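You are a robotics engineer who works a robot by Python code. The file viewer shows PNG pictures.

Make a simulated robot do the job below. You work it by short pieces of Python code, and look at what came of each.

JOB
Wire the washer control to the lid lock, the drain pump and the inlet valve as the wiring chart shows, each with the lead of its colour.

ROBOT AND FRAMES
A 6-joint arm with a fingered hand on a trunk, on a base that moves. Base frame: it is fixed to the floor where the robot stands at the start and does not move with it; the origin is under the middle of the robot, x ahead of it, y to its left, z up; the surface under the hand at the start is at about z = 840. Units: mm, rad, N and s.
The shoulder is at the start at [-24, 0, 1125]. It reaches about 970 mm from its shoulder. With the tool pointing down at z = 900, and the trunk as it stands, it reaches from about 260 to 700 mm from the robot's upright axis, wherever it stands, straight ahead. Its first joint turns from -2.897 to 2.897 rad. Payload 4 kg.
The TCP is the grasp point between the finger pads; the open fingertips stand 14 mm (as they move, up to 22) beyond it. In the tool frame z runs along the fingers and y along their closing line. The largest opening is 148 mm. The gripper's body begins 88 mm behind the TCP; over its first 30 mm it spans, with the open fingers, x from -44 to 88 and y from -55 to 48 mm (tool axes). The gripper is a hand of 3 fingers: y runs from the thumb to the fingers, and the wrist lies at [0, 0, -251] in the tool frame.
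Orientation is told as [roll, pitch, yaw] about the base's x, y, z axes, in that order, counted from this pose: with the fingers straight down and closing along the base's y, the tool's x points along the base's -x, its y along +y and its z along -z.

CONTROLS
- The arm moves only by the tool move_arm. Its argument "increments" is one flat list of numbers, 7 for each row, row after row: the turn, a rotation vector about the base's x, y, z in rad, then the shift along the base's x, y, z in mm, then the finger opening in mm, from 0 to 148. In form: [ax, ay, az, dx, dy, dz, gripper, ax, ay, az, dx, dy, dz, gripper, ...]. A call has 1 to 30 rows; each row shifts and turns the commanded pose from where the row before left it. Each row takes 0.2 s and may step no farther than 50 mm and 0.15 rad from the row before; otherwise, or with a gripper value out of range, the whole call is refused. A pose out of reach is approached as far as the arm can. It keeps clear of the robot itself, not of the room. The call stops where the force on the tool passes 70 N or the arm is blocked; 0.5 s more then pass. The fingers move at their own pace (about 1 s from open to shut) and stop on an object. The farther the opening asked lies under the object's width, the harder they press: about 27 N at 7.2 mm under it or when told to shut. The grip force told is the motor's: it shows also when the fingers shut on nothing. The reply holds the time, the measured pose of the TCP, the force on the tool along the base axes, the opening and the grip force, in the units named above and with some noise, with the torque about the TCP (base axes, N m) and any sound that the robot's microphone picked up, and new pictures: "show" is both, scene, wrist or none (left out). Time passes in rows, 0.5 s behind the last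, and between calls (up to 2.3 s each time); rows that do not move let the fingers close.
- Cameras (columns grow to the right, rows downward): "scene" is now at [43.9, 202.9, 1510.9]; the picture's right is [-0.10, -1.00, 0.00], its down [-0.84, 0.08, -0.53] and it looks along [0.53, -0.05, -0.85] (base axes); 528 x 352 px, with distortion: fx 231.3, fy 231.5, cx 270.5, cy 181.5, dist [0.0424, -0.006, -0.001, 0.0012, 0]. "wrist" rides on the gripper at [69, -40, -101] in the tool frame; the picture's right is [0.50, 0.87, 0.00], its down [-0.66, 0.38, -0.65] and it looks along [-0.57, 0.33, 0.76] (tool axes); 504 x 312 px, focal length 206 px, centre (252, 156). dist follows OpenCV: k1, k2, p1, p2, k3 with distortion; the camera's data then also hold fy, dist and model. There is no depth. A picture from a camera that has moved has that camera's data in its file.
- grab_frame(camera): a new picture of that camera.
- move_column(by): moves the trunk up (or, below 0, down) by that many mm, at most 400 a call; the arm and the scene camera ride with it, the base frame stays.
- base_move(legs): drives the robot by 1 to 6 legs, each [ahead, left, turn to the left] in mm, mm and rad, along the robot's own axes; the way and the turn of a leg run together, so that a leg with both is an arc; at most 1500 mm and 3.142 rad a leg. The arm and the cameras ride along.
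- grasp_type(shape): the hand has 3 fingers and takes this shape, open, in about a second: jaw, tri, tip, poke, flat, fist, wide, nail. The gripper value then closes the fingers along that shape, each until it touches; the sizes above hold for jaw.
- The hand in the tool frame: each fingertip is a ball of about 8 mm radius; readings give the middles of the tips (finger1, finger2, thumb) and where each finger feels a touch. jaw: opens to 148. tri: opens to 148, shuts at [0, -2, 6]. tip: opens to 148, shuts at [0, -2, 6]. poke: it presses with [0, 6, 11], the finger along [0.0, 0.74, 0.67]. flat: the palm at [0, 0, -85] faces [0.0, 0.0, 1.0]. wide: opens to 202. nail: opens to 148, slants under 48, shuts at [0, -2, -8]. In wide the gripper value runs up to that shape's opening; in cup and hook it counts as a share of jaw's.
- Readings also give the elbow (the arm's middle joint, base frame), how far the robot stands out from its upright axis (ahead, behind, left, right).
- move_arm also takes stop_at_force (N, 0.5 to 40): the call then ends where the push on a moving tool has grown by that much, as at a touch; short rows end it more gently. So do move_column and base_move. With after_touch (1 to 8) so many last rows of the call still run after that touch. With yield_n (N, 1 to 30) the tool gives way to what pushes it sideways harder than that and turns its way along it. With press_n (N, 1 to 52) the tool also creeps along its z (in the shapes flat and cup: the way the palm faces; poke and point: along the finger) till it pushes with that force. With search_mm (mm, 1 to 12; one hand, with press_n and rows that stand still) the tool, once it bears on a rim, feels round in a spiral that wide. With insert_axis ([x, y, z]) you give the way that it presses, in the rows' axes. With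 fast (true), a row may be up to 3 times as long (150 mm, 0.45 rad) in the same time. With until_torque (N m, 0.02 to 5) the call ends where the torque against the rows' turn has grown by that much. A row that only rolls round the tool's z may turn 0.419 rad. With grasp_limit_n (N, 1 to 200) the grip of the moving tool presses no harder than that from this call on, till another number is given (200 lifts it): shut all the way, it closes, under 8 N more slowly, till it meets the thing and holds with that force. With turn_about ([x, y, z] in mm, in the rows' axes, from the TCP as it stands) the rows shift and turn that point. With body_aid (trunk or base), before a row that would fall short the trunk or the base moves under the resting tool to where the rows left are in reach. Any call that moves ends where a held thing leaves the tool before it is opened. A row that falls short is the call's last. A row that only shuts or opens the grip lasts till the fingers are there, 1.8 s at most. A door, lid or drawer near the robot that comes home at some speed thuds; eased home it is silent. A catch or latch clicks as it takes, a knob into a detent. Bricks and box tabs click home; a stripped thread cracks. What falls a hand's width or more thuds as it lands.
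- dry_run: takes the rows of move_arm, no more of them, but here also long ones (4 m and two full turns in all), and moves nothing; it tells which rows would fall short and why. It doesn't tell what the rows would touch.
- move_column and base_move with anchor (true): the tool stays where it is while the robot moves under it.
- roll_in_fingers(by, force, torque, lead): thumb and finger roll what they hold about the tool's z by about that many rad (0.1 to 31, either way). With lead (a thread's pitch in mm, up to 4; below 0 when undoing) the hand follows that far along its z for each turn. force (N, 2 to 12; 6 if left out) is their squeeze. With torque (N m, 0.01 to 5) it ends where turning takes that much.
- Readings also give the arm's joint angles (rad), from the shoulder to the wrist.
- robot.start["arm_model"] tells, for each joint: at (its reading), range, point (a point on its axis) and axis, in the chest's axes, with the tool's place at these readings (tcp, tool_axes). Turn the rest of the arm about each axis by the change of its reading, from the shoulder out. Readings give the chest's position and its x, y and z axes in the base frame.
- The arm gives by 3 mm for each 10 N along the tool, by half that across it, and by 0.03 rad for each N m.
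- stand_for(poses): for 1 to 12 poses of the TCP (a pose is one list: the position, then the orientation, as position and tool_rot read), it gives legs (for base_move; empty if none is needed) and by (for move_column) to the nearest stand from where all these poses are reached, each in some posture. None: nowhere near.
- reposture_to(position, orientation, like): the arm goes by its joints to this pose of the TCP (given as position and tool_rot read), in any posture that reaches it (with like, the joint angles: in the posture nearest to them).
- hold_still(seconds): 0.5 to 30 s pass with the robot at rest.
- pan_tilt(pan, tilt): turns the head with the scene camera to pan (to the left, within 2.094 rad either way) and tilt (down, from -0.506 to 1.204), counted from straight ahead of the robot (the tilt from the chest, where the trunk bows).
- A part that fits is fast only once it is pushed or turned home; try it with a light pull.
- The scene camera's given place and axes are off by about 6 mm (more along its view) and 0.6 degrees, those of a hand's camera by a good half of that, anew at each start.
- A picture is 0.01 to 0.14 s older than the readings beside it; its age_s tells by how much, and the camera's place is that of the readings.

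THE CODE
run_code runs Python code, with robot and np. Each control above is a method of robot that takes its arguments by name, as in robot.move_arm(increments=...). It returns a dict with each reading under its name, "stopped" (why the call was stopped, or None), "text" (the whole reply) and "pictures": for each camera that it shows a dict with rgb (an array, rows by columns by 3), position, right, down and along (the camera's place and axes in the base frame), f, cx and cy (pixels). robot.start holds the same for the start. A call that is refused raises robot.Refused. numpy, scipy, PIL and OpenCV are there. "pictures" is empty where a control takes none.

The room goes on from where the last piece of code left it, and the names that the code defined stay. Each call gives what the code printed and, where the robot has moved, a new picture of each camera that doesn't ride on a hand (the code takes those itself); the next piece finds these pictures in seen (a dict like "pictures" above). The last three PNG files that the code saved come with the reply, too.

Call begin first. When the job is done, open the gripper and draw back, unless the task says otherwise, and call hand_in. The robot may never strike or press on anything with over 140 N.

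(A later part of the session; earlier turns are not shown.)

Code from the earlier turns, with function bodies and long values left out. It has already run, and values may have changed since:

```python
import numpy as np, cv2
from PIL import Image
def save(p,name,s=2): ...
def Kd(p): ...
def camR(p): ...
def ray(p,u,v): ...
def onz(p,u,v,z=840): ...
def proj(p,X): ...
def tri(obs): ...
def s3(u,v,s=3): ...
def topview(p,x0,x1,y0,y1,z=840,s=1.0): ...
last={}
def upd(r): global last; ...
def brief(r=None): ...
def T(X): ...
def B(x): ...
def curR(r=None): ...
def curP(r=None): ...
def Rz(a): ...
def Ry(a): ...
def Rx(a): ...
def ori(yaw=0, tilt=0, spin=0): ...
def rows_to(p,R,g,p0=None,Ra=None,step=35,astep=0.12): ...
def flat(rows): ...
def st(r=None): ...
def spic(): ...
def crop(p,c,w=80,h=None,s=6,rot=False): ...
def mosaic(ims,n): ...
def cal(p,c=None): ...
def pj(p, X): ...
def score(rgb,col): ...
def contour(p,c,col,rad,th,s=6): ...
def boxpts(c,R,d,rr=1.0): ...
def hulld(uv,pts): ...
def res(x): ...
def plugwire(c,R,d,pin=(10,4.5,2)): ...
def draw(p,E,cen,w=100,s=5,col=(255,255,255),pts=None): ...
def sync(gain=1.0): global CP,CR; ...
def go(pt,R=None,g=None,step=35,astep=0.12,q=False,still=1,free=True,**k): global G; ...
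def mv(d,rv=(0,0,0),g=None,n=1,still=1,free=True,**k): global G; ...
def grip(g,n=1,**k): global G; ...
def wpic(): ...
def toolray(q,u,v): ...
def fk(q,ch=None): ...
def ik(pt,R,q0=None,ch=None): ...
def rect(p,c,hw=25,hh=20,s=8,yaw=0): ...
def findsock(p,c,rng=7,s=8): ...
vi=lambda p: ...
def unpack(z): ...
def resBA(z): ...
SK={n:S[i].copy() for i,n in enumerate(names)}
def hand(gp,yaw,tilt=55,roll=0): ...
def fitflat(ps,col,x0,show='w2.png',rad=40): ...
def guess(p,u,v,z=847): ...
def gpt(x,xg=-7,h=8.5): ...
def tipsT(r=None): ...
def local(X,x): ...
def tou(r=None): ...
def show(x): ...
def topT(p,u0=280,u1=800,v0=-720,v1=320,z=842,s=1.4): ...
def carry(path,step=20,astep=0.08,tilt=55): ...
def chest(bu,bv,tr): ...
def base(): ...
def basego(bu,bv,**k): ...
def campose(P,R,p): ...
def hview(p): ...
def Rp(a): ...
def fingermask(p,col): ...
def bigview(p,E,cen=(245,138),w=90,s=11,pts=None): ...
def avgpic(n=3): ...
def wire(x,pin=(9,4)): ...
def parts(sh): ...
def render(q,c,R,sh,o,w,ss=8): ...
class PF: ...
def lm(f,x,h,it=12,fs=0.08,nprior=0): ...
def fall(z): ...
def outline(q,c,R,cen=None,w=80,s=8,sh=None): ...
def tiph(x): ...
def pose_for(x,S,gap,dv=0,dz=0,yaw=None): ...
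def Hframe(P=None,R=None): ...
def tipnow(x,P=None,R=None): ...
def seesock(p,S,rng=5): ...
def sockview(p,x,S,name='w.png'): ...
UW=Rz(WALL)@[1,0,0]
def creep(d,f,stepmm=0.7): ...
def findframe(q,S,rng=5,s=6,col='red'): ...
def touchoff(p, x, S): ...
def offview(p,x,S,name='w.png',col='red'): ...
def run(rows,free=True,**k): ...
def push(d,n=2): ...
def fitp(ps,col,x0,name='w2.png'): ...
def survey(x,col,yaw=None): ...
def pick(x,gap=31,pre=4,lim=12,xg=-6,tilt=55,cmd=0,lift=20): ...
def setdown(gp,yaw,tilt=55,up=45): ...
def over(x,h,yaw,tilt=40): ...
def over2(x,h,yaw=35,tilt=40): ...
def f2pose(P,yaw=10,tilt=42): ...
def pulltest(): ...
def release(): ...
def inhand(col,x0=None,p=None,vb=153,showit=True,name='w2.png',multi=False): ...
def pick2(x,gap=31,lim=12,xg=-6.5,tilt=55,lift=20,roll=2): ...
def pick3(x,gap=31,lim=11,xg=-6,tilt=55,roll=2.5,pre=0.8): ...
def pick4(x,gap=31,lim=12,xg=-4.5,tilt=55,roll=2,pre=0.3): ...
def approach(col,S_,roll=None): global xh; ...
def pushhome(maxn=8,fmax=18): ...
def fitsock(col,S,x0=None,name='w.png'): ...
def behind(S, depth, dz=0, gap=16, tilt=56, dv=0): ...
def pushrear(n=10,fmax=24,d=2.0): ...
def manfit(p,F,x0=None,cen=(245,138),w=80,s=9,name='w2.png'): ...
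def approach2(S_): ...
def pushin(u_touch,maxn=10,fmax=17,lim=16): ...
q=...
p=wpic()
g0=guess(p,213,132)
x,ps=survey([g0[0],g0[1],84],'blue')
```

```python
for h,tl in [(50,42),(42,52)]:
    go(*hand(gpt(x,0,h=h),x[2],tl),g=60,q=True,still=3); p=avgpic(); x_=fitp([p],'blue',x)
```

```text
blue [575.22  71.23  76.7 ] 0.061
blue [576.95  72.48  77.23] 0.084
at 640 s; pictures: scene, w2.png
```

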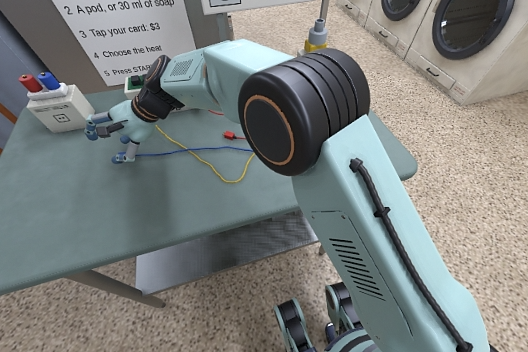

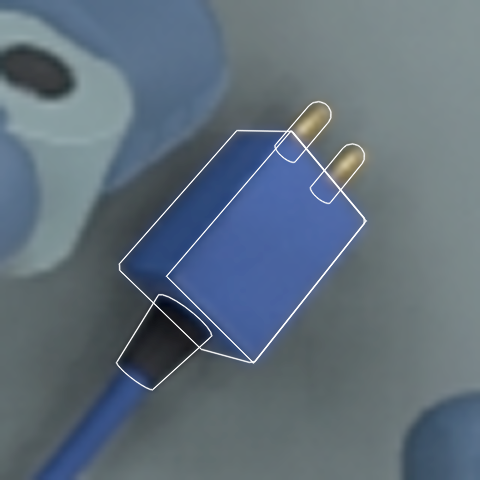

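```python
x=np.array([576.0,72.0,77.0])
pa,pb,pc=pick4(x,xg=-5.5)
xh=inhand('blue',multi=True)
```

```text
tips [[13.4, -1.1, 40.8], [-6.3, -20.4, 12.4], [-6.7, 19.0, 14.6]] touch [None, None, None] gap 31.2 gf 0.1 F [ 1.15 -1.13 -0.3 ]
STOPPED stopped in row 9: the force on the tool changed by as much as was asked; the commanded pose now lies on the row's line, as far along as the tool got
tips [[13.0, -0.2, 36.3], [-7.4, -20.3, 7.7], [-7.2, 19.9, 8.5]] touch [None, [-6.2, -22.5, -0.5], [-2.8, 19.7, -0.0]] gap 30.8 gf 0.0 F [-0.06 -0.69  4.02]
tips [[8.0, -0.5, 29.8], [-3.4, -13.3, 12.2], [-3.1, 15.8, 11.3]] touch [None, [-2.6, -8.5, 13.1], [-4.0, 9.5, 12.1]] gap 20.5 gf 3.2 F [ 0.24 -0.23  1.17]
tips [[0.3, -0.3, 26.1], [-2.1, -14.2, 14.8], [-3.3, 15.0, 12.5]] touch [[5.4, -4.4, 17.7], [-2.3, -8.8, 14.0], [-3.4, 9.8, 13.3]] gap 17.5 gf 9.1 F [-0.23 -0.22  0.16]
tips [[-2.7, -1.8, 32.7], [-4.5, -15.5, 20.3], [-5.4, 13.0, 20.4]] touch [[1.5, -5.3, 25.0], [-5.1, -10.6, 20.2], [-5.6, 7.6, 20.3]] gap 17.5 gf 11.9 F [ 0.09 -0.07 -0.03]
[[3.3, 2.0, 0.2], [-13.2, 8.8, 5.5], [0.1, -16.5, 5.2]]
   [ 6.29 -0.29 -2.71  3.53  1.39 -5.12] 0.992
   [ 6.65 -0.98 -1.14  1.74 -6.1   4.44] 0.992
   [ 6.5  -1.18 -1.55  0.86 -4.03  9.46] 0.985
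   [ 5.96  0.08 -1.99  2.83  1.46  4.26] 1.044
   [ 6.17 -0.22 -2.64  3.12  1.65 -5.86] 0.973
inhand [ 6.17 -0.22 -2.64  3.12  1.65 -5.86] tip [28.32  0.99 -3.28] pinch in plug [-5.41  0.16  4.01] res 0.973
at 649 s; pictures: scene, w.png, w2.png
```

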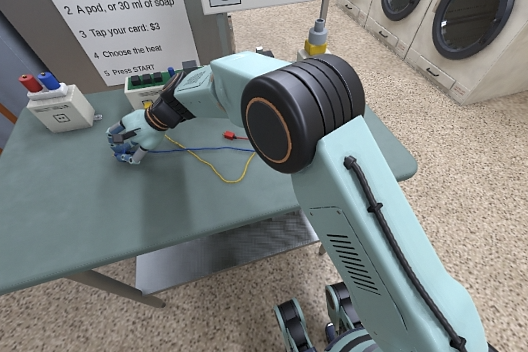

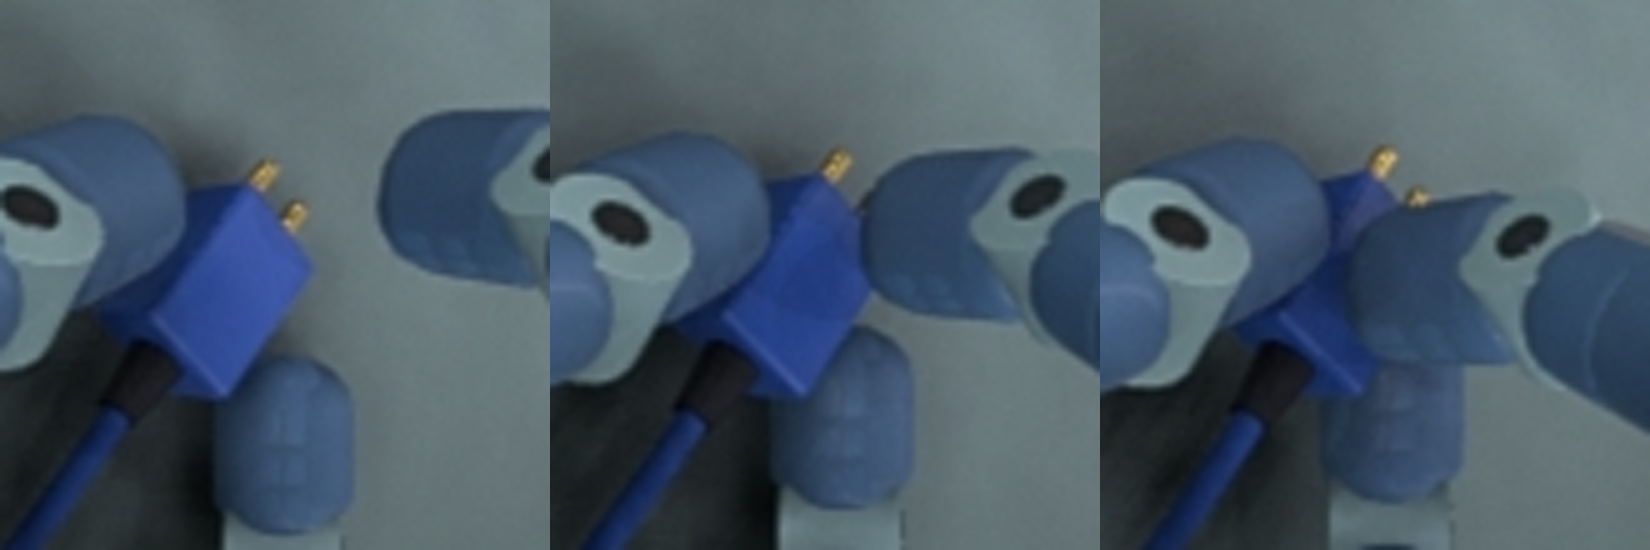

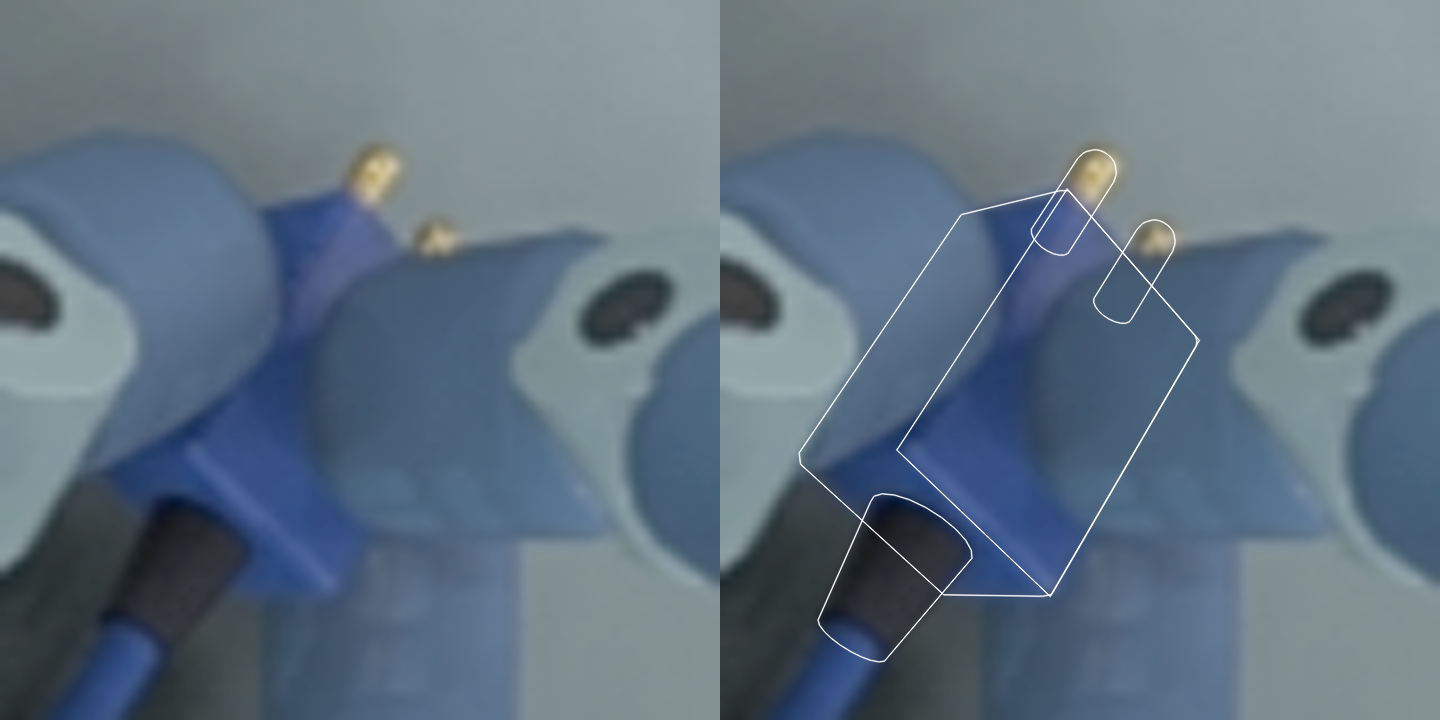

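```python
p=avgpic()
xh=manfit(p,dict(pl=(381,168),pr=(437,238),flt=(345,193),rrt=(329,591),rlt=(188,444),rel=(133,630)))
gp=gpt(x,-5.5,h=18)
carry([([gp[0],gp[1],905],77,55),([575,55,915],72,42),([580,15,920],52,25),([605,-50,920],15,25)],step=14,astep=.07)
```

```text
manual [ 7.07 -0.78 -3.58  3.1   0.86 -5.42] tip [29.23  0.42 -3.91] res 0.56 sd [0.43 0.45 0.68 0.63 0.82 1.41]
t 654.9 P [609.78 -48.04 929.8 ] rpy [  12.95   21.37 -132.74] F [-0.69 -0.73  0.  ] gap 17.1 gf 12.0
at 655 s; pictures: scene, w2.png
```

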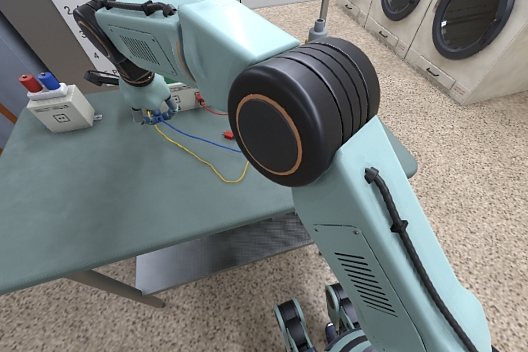

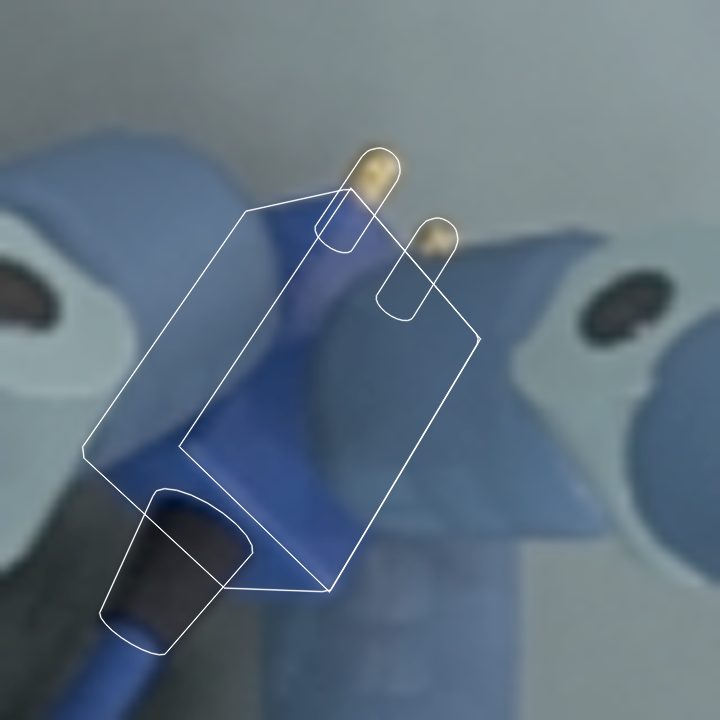

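```python
carry([([615,-85,912],0,33),([655,-85,897],-1,50),([665,-85,892],-1,55)],step=14,astep=.07)
print(last['joint angles'])
p=avgpic(); Image.fromarray(cv2.resize(p['rgb'],None,fx=2,fy=2,interpolation=cv2.INTER_CUBIC)).save('w.png')
x2=inhand('blue',xh,p)
```

```text
t 657.8 P [665.15 -84.46 902.9 ] rpy [  35.18   45.44 -136.24] F [-0.09 -0.94 -1.  ] gap 16.7 gf 11.9  
[-0.553, 0.466, 0.0, 1.459, -1.412, 0.529, 2.679]
inhand [ 6.95 -0.82 -4.06  2.4  -0.49 -2.87] tip [29.12  0.11 -3.87] pinch in plug [-5.93  0.83  4.98] res 1.097
at 658 s; pictures: scene, w.png, w2.png
```

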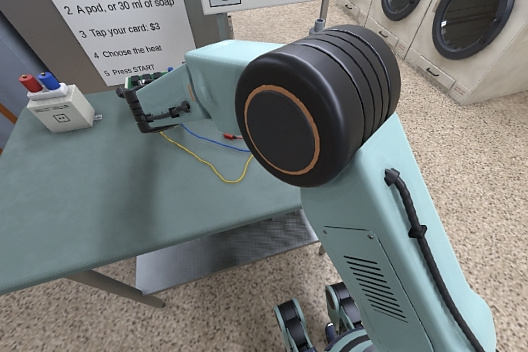

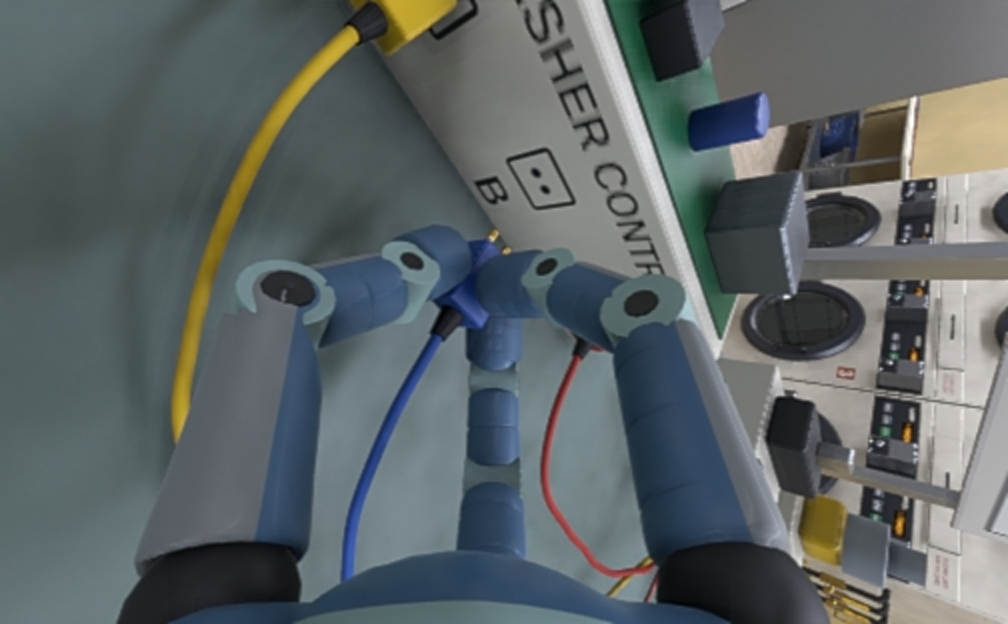

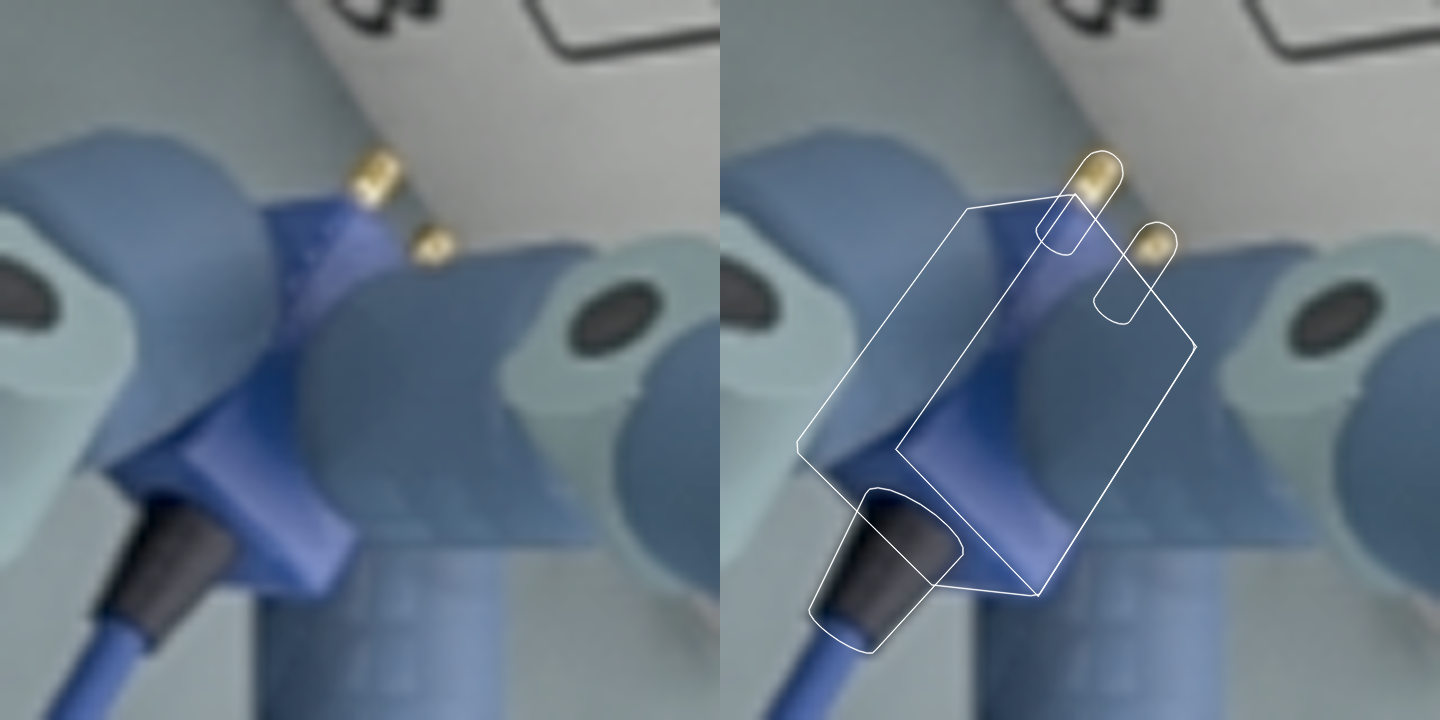

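```python
xh=manfit(p,dict(pl=(381,168),pr=(434,243),flt=(347,200),rrt=(318,594),rlt=(181,449),rel=(122,628)))
S_=SK['B']+[2,0,0]
print(ik(*pose_for(xh,S_,14)),ik(*pose_for(xh,S_,-12)))
S_=seesock(p,S_,8)
S_,p=approach2(S_)
```

```text
manual [ 6.97 -0.83 -4.24  2.67 -0.38 -3.11] tip [29.14  0.2  -4.09] res 0.6 sd [0.42 0.44 0.66 0.63 0.84 1.4 ]
(array([-0.53,  0.52,  0.  ,  1.36, -1.32,  0.53,  2.63]), 0.0, 0.53) (array([-0.51,  0.59,  0.  ,  1.24, -1.22,  0.52,  2.51]), 0.0, 0.52)
socket seen [729.75 -86.12 884.82] 0.98
socket seen [729.75 -87.5  884.32] 0.98
socket seen [729.75 -87.25 884.07] 0.96
STOPPED stopped in row 12: the force on the tool changed by as much as was asked; the commanded pose now lies on the row's line, as far along as the tool got
tip [732.03 -87.76 885.31] meas [732.03 -87.76 885.31] F [-0.45 -0.05  0.15] gf 11.9 gap 17.0 []
socket [729.75 -87.25 885.57] tip on face [729.75 -85.87 888.49] move by [ 0.   -1.37 -2.93]
at 664 s; pictures: scene, w2.png, w.png
```

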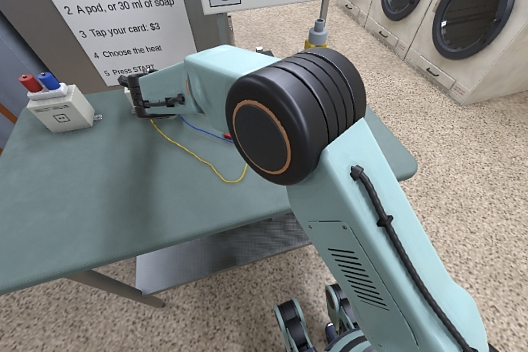

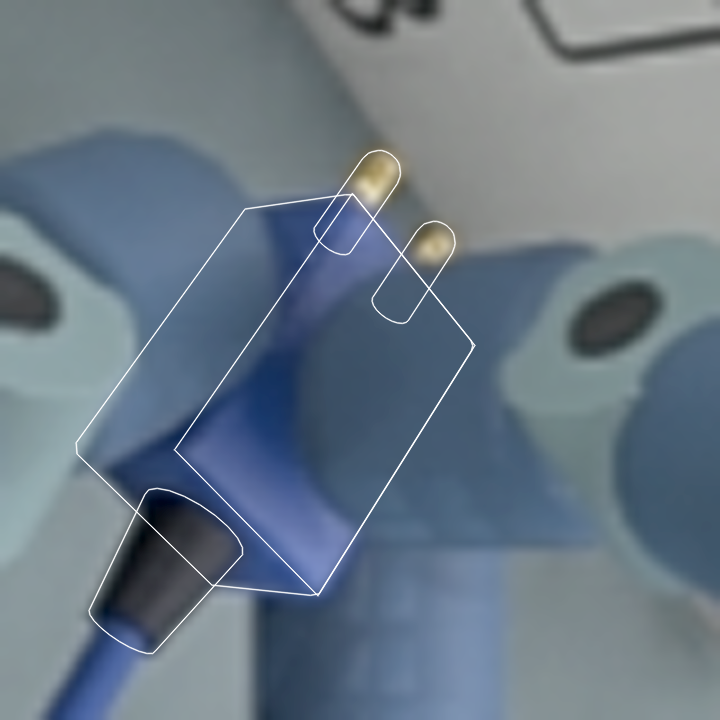

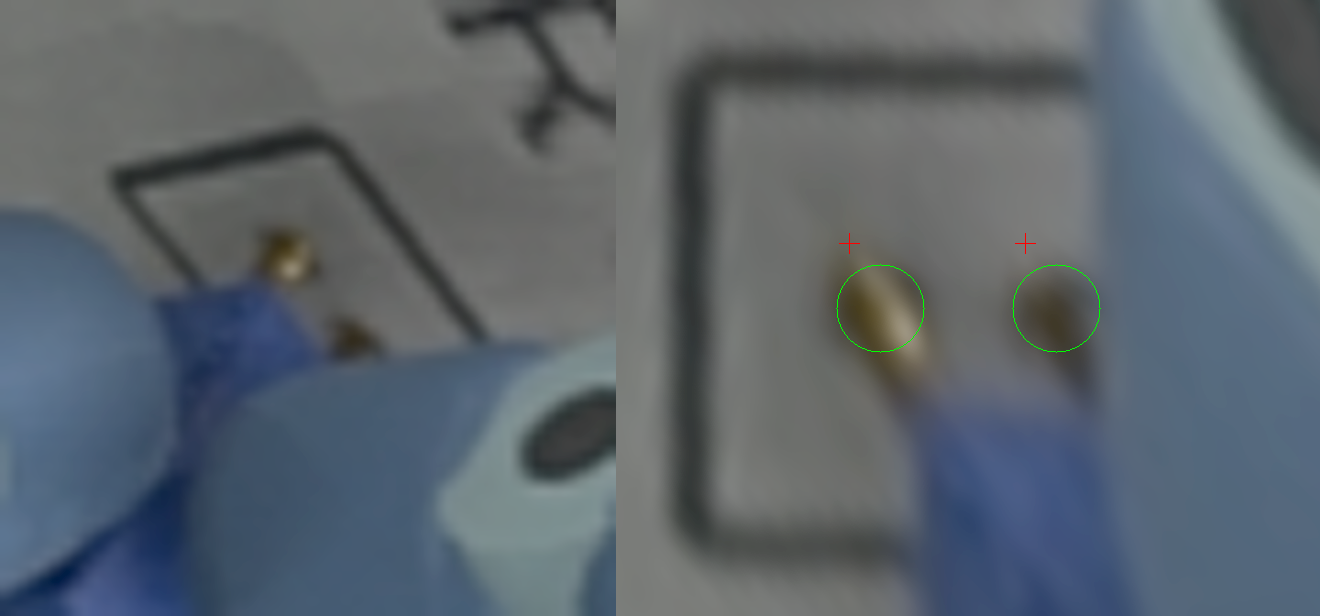

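```python
mv([0,0,-0.4],still=0,free=False)
for i in range(4):
    F=push(2.0,3)
    if 'heard' in last or -F[0]>9: break
    c=np.array([0,F[1],F[2]]); c[np.abs(c)<1]=0
    if c.any(): mv(np.clip(c/4,-.6,.6),still=0,free=False)
p=avgpic(); offview(p,xh,S_); print(last['fingertips'])
```

```text
d 2.0 meas [730.46 -86.68 884.01] F [-1.68 -0.52 -0.11] gf 12.3
d 2.0 meas [732.83 -86.11 884.99] F [-7.05 -1.    2.04] gf 11.4
d 2.0 meas [734.1  -86.58 886.19] F [-8.79 -0.56  2.06] gf 11.9
d 2.0 meas [736.26 -85.08 886.99] F [-7.17 -0.69  2.39] gf 11.3
socket [729.75 -86.41 887.73] tip on face [729.75 -79.66 900.85] move by [  0.    -6.76 -13.11]
[[0.3, -0.1, -2.2], [-10.7, 7.5, 4.9], [0.4, -14.2, 4.8]]
at 672 s; pictures: scene, w.png
```

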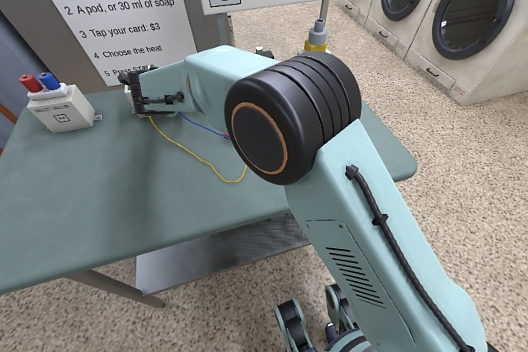

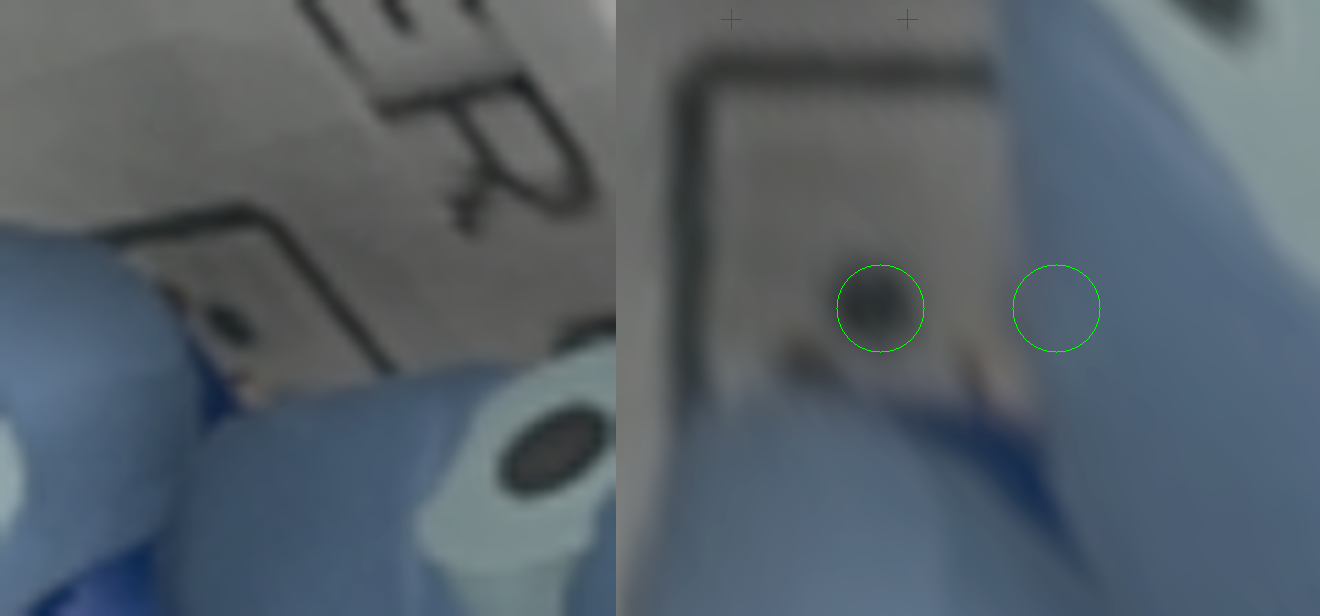

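```python
q=hview(p); Image.fromarray((255*(bigview(q,[],(235,150),100,9)/255)**.7).astype(np.uint8)).save('w.png'); print(tipsT(),tou(),last['finger_gap'],last['gripper_force'])
```

```text
[[708.15 -84.74 903.36]
 [709.89 -96.43 893.91]
 [710.56 -72.07 894.32]] [array([707.18, -86.02, 898.25]), array([710.38, -91.17, 893.75]), array([710.03, -73.97, 892.95])] 16.7 11.9
at 672 s; pictures: w.png
```

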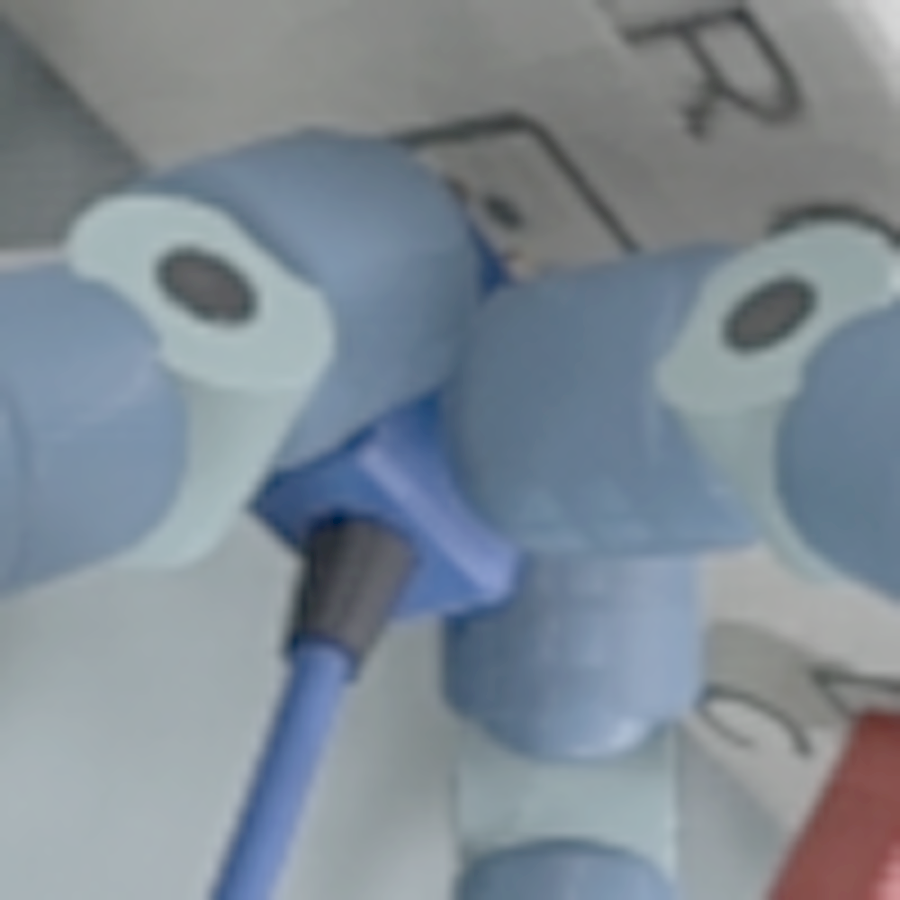

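```python
mv(-6*UW+[0,0,-1],n=4,still=0,free=False)
mv(-12*UW+[0,0,-24],n=4,still=1,free=False,stop_at_force=None) if False else mv(-12*UW+[0,0,-24],n=4,still=1,free=False)
st(); print(tipsT(),tou())
p=avgpic(); q=hview(p); Image.fromarray((255*(bigview(q,[],(235,150),100,9)/255)**.7).astype(np.uint8)).save('w.png')
```

```text
t 674.3 P [693.1  -85.44 875.6 ] rpy [  31.57   46.75 -141.05] F [-0.06  0.42 -0.2 ] gap 16.2 gf 11.9  
[[693.08 -85.85 877.64]
 [693.17 -96.9  867.64]
 [693.81 -72.53 868.  ]] [array([690.74, -86.48, 871.49]), array([693.23, -92.6 , 867.25]), array([692.91, -74.29, 866.96])]
at 675 s; pictures: scene, w.png
```

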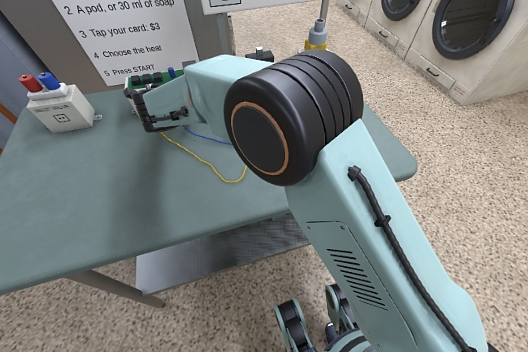

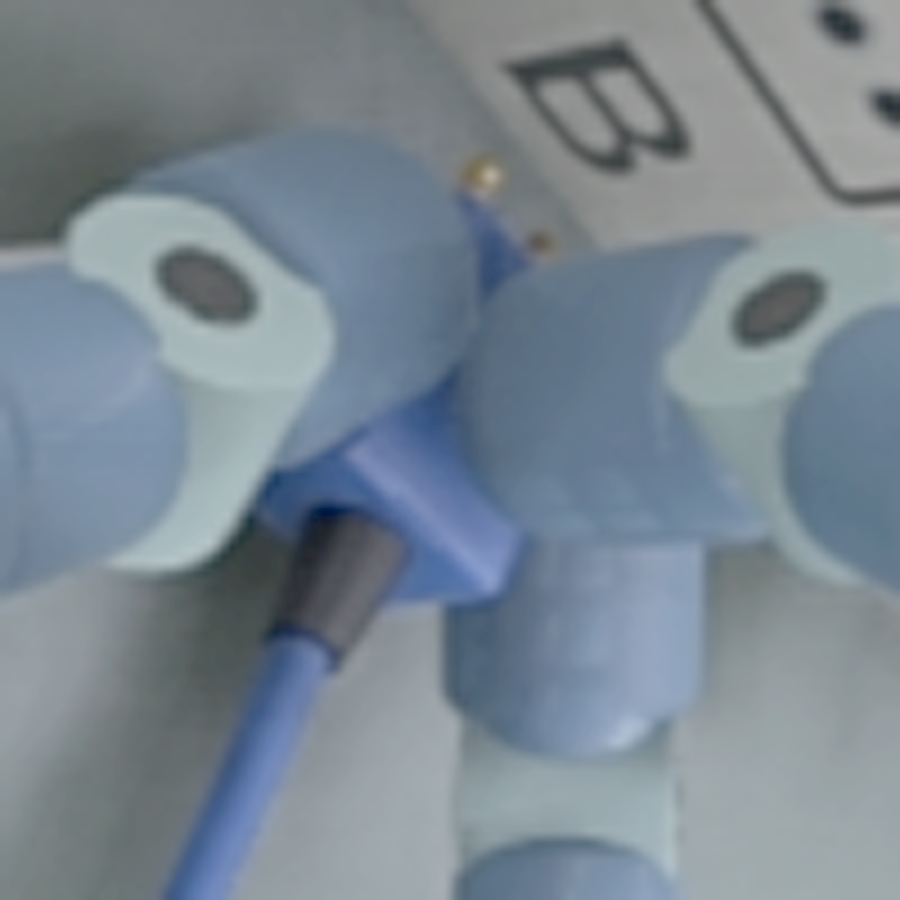

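```python
carry([([658,-90,864],-1,55)],step=8)
mv([0,0,-18],n=12,still=0,stop_at_force=1.5,free=False); x=[658,-90,-1]; show(x); pb=wpic()
mv([0,0,1.5],still=1,free=False)
grip(34,2,grasp_limit_n=6); pc=wpic(); show(x)
mv([0,0,30],n=4); sync()
go(*hand(gpt([662,-90,-1],0,h=46),-1,48),g=50,q=True,still=3); p=avgpic()
Image.fromarray(np.hstack([crop(p_,(245,140),110,s=5) for p_ in (pb,pc,p)])).save('w.png')
print(last['joint angles'])
```

```text
t 676.2 P [658.12 -89.53 874.3 ] rpy [  35.41   44.69 -136.01] F [-0.54 -0.21 -0.6 ] gap 16.5 gf 12.3  
STOPPED stopped in row 10: the force on the tool changed by as much as was asked; the commanded pose now lies on the row's line, as far along as the tool got
tips [[0.3, 2.0, 24.8], [0.2, -11.4, 17.0], [-2.4, 14.5, 14.6]] touch [[1.0, -1.4, 18.8], [0.5, -6.6, 16.8], [-2.1, 11.2, 12.8]] gap 16.3 gf 8.9 F [-0.12  0.34  1.2 ]
tips [[17.7, 1.1, 38.7], [-3.9, -21.2, 10.3], [-3.2, 23.8, 9.5]] touch [None, None, None] gap 34.2 gf 0.1 F [-0.16  0.21  0.16]
[-0.532, 0.478, 0.0, 1.381, -1.073, 0.548, 2.344]
at 683 s; pictures: scene, w.png
```

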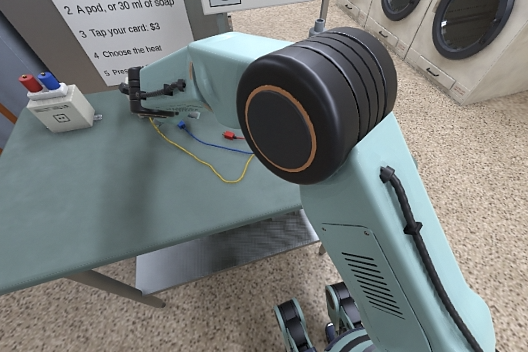

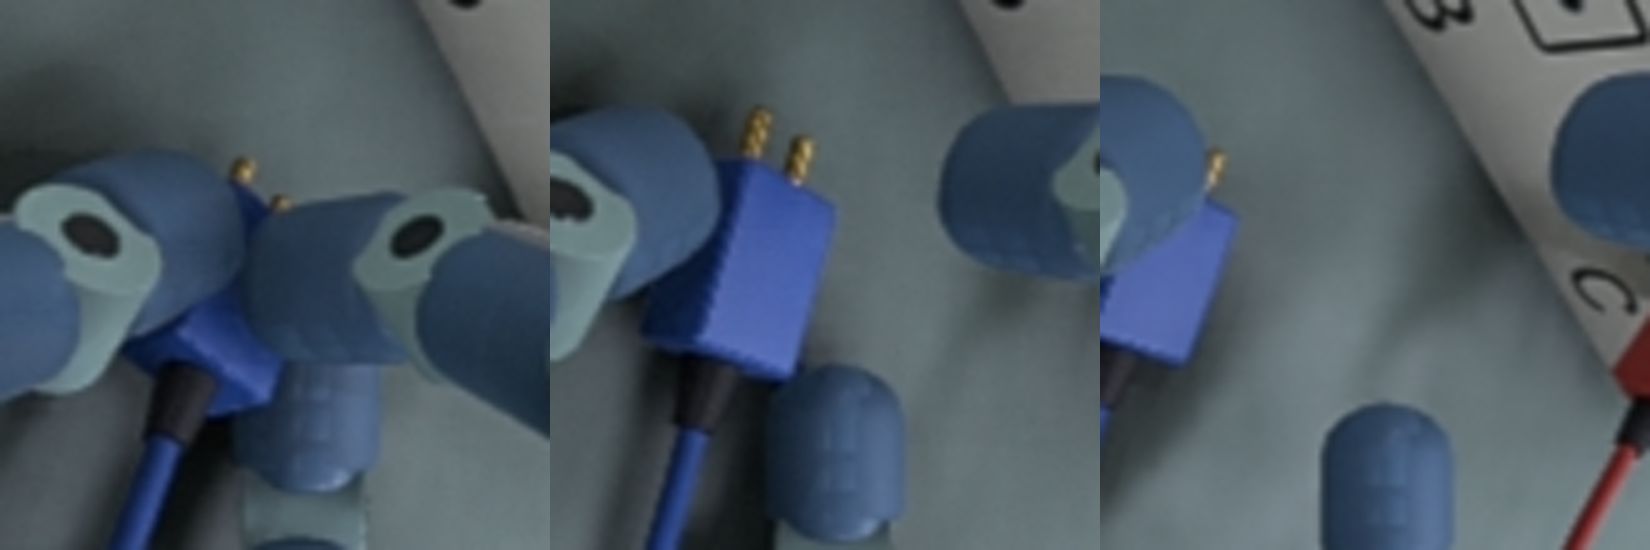

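```python
go(*hand(gpt([655,-84,10],0,h=50),10,40),g=72,q=True,still=3); p=avgpic()
g0=guess(pc,245+(740-550-275)/5,140+(270-275)/5); print(g0)
x=fitflat([p],'blue',[g0[0],g0[1],20],rad=32,show=None); x=fitp([p],'blue',x)
q=np.array(last['joint angles']); print(q)
for h,tl in [(45,48),(40,55),(15,55),(7,55)]:
    q,e,m=ik(*hand(gpt(x,-5,h),x[2],tl,2),q); print(h,q.round(2),e,m)
```

```text
[659.98 -83.81]
blue [659.42 -81.76  22.96] res 0.29
blue [659.71 -81.86  22.64] 0.119
[-0.48  0.47  0.    1.29 -0.53  0.55  1.67]
45 [-0.4   0.41  0.    1.48 -0.15  0.2   1.15] 0.0 0.2
40 [-0.4   0.39  0.    1.6  -2.41  0.03  3.41] 0.0 0.02
15 [-0.39  0.43  0.    1.62 -2.92  0.08  3.91] 0.0 0.04
7 [-0.39  0.44  0.    1.63 -2.97  0.1   3.97] 0.0 0.08
at 684 s; pictures: scene, w2.png
```

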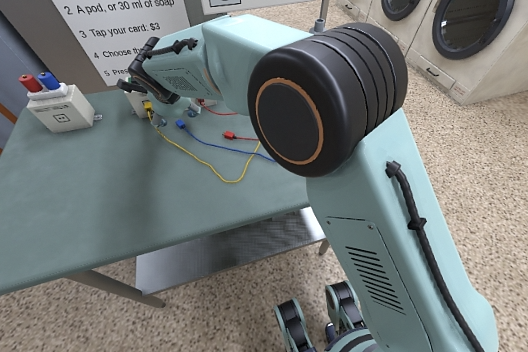

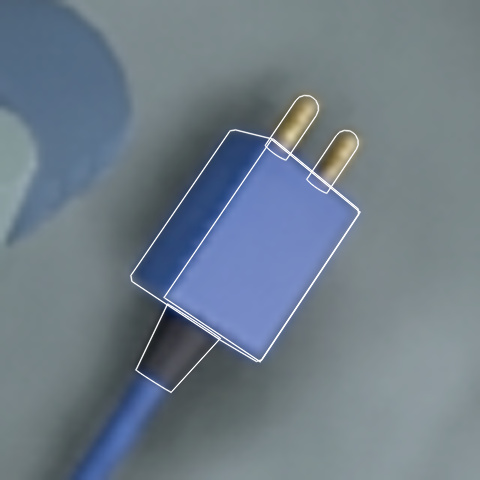

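```python
q0=np.array(last['joint angles'])
for db in [(0,-80),(0,-140),(-60,0),(-100,0),(-60,-60),(-80,-80),(0,200),(0,260)]:
    sh=-np.array([db[0],db[1],0]); q=q0.copy(); out=[]
    for gp,yaw,tl in [(gpt(x,-5,45),10,40),(gpt(x,-5,45),x[2],40),(gpt(x,-5,40),x[2],55),(gpt(x,-5,7),x[2],55),([690,-86,888],-3,55),([712,-86,888],-3,55)]:
        q,e,m=ik(*hand(np.array(gp)+sh,yaw,tl),q); out.append((q[3:].round(2).tolist(),e,m))
    print(db,out[2:])
```

```text
(0, -80) [([1.45, -1.37, 0.18, 2.4], 0.0, 0.18), ([1.47, -1.76, 0.17, 2.79], 0.0, 0.17), ([1.1, -1.22, 0.69, 2.49], 0.0, 0.2), ([0.98, -1.14, 0.69, 2.39], 0.0, 0.69)]
(0, -140) [([1.29, -1.19, 0.28, 2.24], 0.0, 0.28), ([1.32, -1.42, 0.25, 2.48], 0.0, 0.25), ([0.84, -1.12, 0.8, 2.37], 0.0, 0.29), ([0.66, -1.03, 0.82, 2.24], 0.0, 0.8)]
(-60, 0) [([1.34, -0.15, 0.1, 1.11], 0.0, 0.1), ([1.37, -0.34, 0.03, 1.29], 0.0, 0.03), ([1.03, -1.09, 0.56, 2.29], 0.0, 0.06), ([0.89, -0.98, 0.59, 2.16], 0.0, 0.56)]
(-100, 0) [([1.13, 0.04, 0.2, 0.91], 0.0, 0.2), ([1.16, 0.08, 0.13, 0.87], 0.0, 0.13), ([0.73, -0.88, 0.62, 2.04], 0.0, 0.14), ([0.44, -0.73, 0.71, 1.85], 0.0, 0.63)]
(-60, -60) [([1.22, -0.61, 0.18, 1.6], 0.0, 0.18), ([1.25, -0.88, 0.13, 1.87], 0.0, 0.13), ([0.81, -1.01, 0.68, 2.21], 0.0, 0.16), ([0.6, -0.9, 0.73, 2.06], 0.0, 0.68)]
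(-80, -80) [([1.06, -0.48, 0.25, 1.47], 0.0, 0.25), ([1.09, -0.62, 0.19, 1.61], 0.0, 0.19), ([0.45, -0.86, 0.8, 2.01], 0.0, 0.22), ([0.21, -0.77, 0.83, 1.87], 0.048, 0.81)]
(0, 200) [([1.76, 1.74, 0.32, -0.93], 0.0, 0.3), ([1.78, 1.95, 0.34, -1.15], 0.0, 0.32), ([1.64, 4.61, 0.21, -3.46], 0.0, 0.09), ([1.55, 4.8, 0.2, -3.66], 0.0, 0.2)]
(0, 260) [([1.74, 1.63, 0.44, -0.89], 0.0, 0.41), ([1.77, 1.79, 0.45, -1.06], 0.0, 0.44), ([1.67, 4.33, 0.1, -3.23], 0.0, 0.07), ([1.58, 4.73, 0.09, -3.63], 0.0, 0.09)]
at 684 s; pictures: none, as the robot has not moved
```

```python
go(*hand([610,-70,950],15,32),g=45,q=True)
basego(-13,-475); print(base())
go(*hand([610,-100,935],20,35),q=True)
go(*hand(gpt(x,0,h=52),x[2],42),g=66,q=True,still=3); p=avgpic(); x1=fitp([p],'blue',fitflat([p],'blue',x,rad=32,show=None))
go(*hand(gpt(x1,0,h=42),x1[2],52),g=56,q=True,still=3,astep=.04); p=avgpic(); x2=fitp([p],'blue',x1); print(last['joint angles'])
```

```text
base [ -11.11 -479.16] 0.645 None
[ -11.11 -479.16]
blue [659.11 -81.97  23.25] res 0.32
blue [659.25 -82.04  23.18] 0.1
blue [659.77 -84.4   21.62] 0.088
[-0.588, 0.559, 0.0, 1.295, -0.867, 0.278, 1.902]
at 691 s; pictures: scene, w2.png
```

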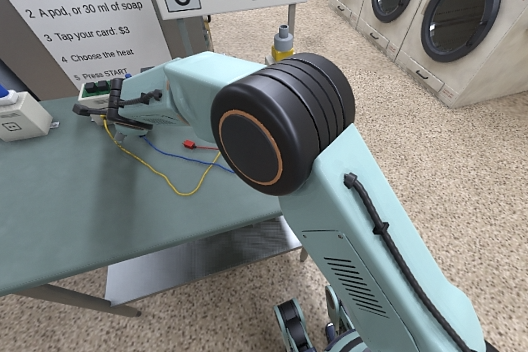

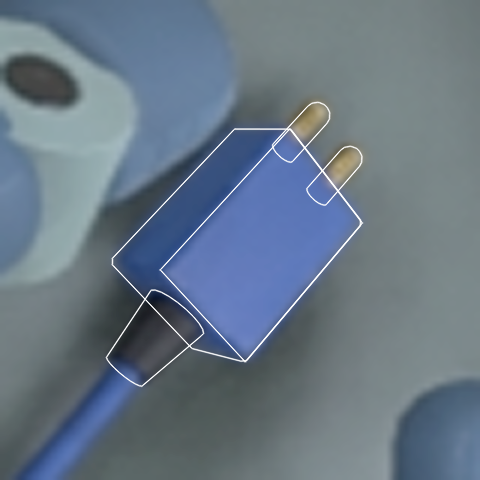

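```python
x=np.array([659.5,-83.0,22.3])
pa,pb,pc=pick4(x,xg=-5.5)
p=avgpic(); xh=inhand('blue',None,p,multi=True); print(last['joint angles'])
```

```text
tips [[13.2, -1.5, 40.9], [-7.4, -20.3, 10.2], [-7.0, 19.7, 12.3]] touch [None, None, None] gap 30.3 gf 0.1 F [ 0.96 -0.23  1.  ]
STOPPED stopped in row 7: the force on the tool changed by as much as was asked; the commanded pose now lies on the row's line, as far along as the tool got
tips [[12.5, -0.3, 37.9], [-6.9, -19.9, 8.4], [-7.3, 22.0, 9.2]] touch [None, [-7.5, -22.1, -0.4], None] gap 31.1 gf 0.1 F [-0.48 -1.13  2.64]
tips [[6.1, 0.8, 28.2], [-3.5, -15.8, 9.5], [-3.5, 14.5, 10.1]] touch [None, [-4.2, -10.6, 9.8], [-4.2, 8.8, 10.1]] gap 19.1 gf 3.6 F [ 0.38 -0.21  0.93]
tips [[-1.5, -0.0, 23.6], [-3.9, -15.3, 11.0], [-4.7, 13.2, 11.2]] touch [[3.2, -4.0, 15.3], [-4.7, -10.0, 10.4], [-4.2, 9.0, 11.4]] gap 17.3 gf 10.2 F [-0.07 -0.27 -0.11]
tips [[-5.1, 0.0, 32.7], [-5.6, -14.4, 21.6], [-6.3, 14.9, 20.4]] touch [[-0.5, -4.0, 24.6], [-6.3, -9.0, 21.1], [-4.8, 9.4, 21.3]] gap 16.2 gf 12.4 F [ 0.31 -0.04 -0.13]
[[1.7, 1.0, -0.7], [-13.5, 9.3, 4.9], [-0.8, -17.1, 5.7]]
   [ 8.24 -1.12 -3.41  0.28  0.47 -4.58] 1.298
   [ 8.03 -0.94 -3.05  0.35  0.56 -4.04] 1.312
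   [ 8.08 -0.98 -3.14  0.29  0.54 -4.16] 1.312
   [ 7.76 -0.74 -2.76  0.61  1.   -3.25] 1.337
   [ 8.67 -1.46 -4.02  0.08 -0.08 -5.42] 1.329
inhand [ 8.24 -1.12 -3.41  0.28  0.47 -4.58] tip [30.44 -1.01 -3.59] pinch in plug [-7.78  0.6   4.48] res 1.298
[-0.583, 0.559, 0.0, 1.398, -1.447, 0.199, 2.52]
at 700 s; pictures: scene, w.png, w2.png
```

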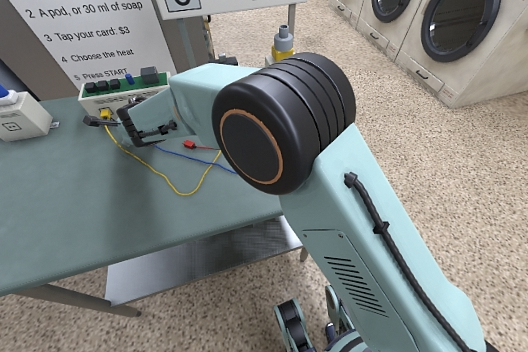

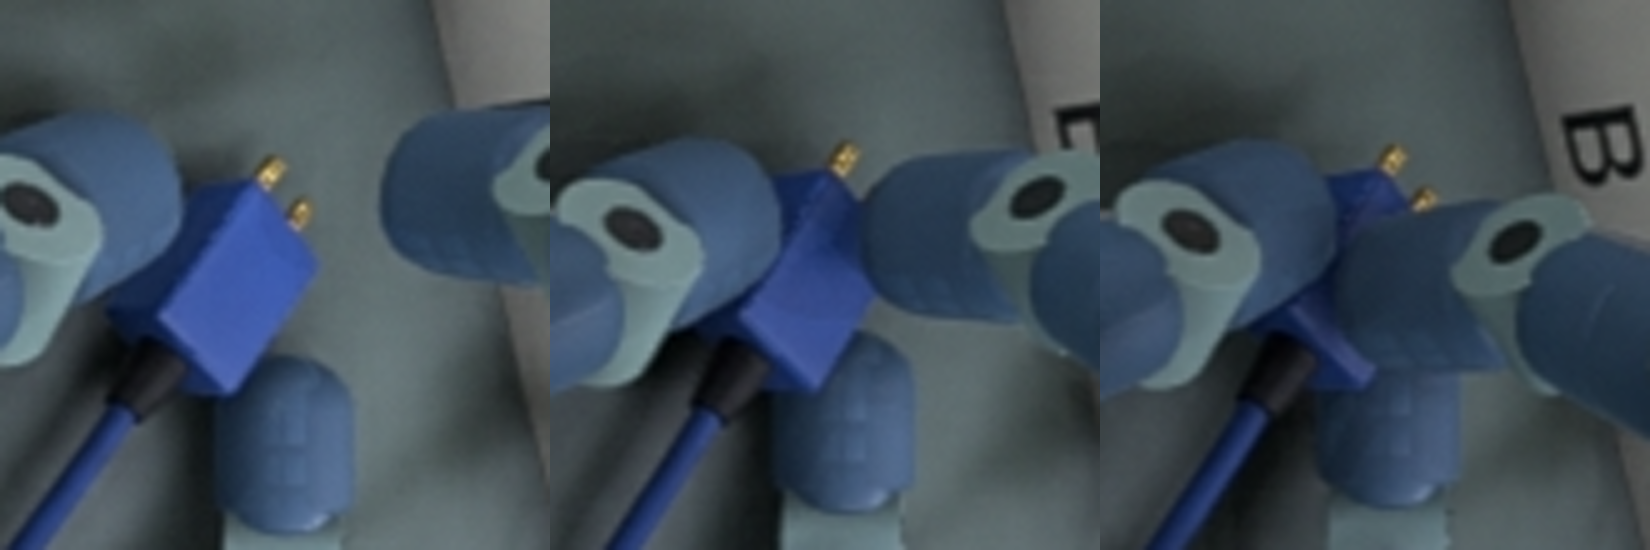

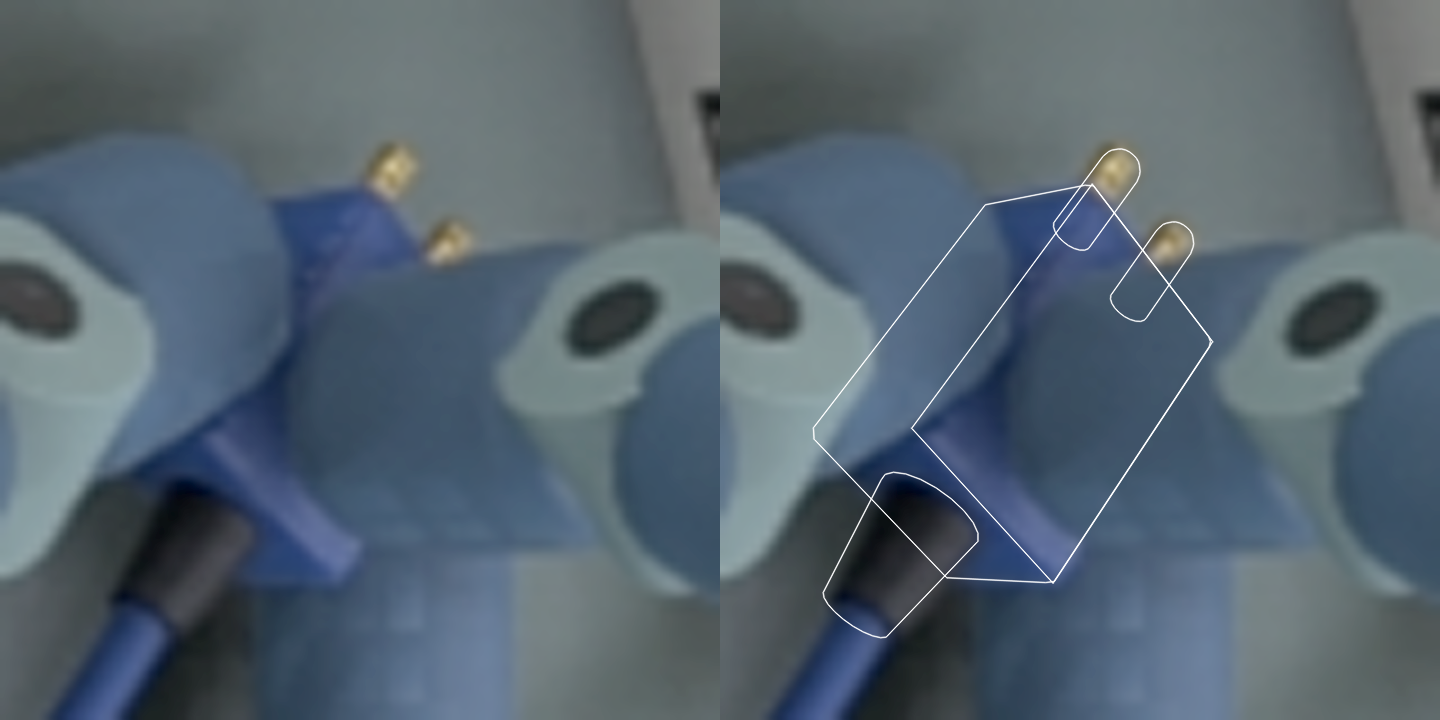

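```python
carry([([655,-85,885],20,55),([662,-86,890],8,55),([675,-86,890],-1,55)],step=10,astep=.05)
print(last['joint angles'])
p=avgpic(); x2=inhand('blue',xh,p); S_=seesock(p,SK['B']+[2,-1,0],8)
```

```text
t 702.6 P [675.18 -85.33 901.  ] rpy [  35.87   45.15 -135.95] F [ 0.5 -0.  -0.5] gap 16.1 gf 12.1  
[-0.702, 0.693, 0.0, 1.073, -1.211, 0.714, 2.477]
inhand [ 8.37 -1.29 -4.02  2.04  0.48 -1.01] tip [30.55 -0.5  -4.2 ] pinch in plug [-8.23  1.62  4.24] res 0.854
socket seen [729.75 -86.62 883.32] 0.98
at 703 s; pictures: scene, w2.png
```

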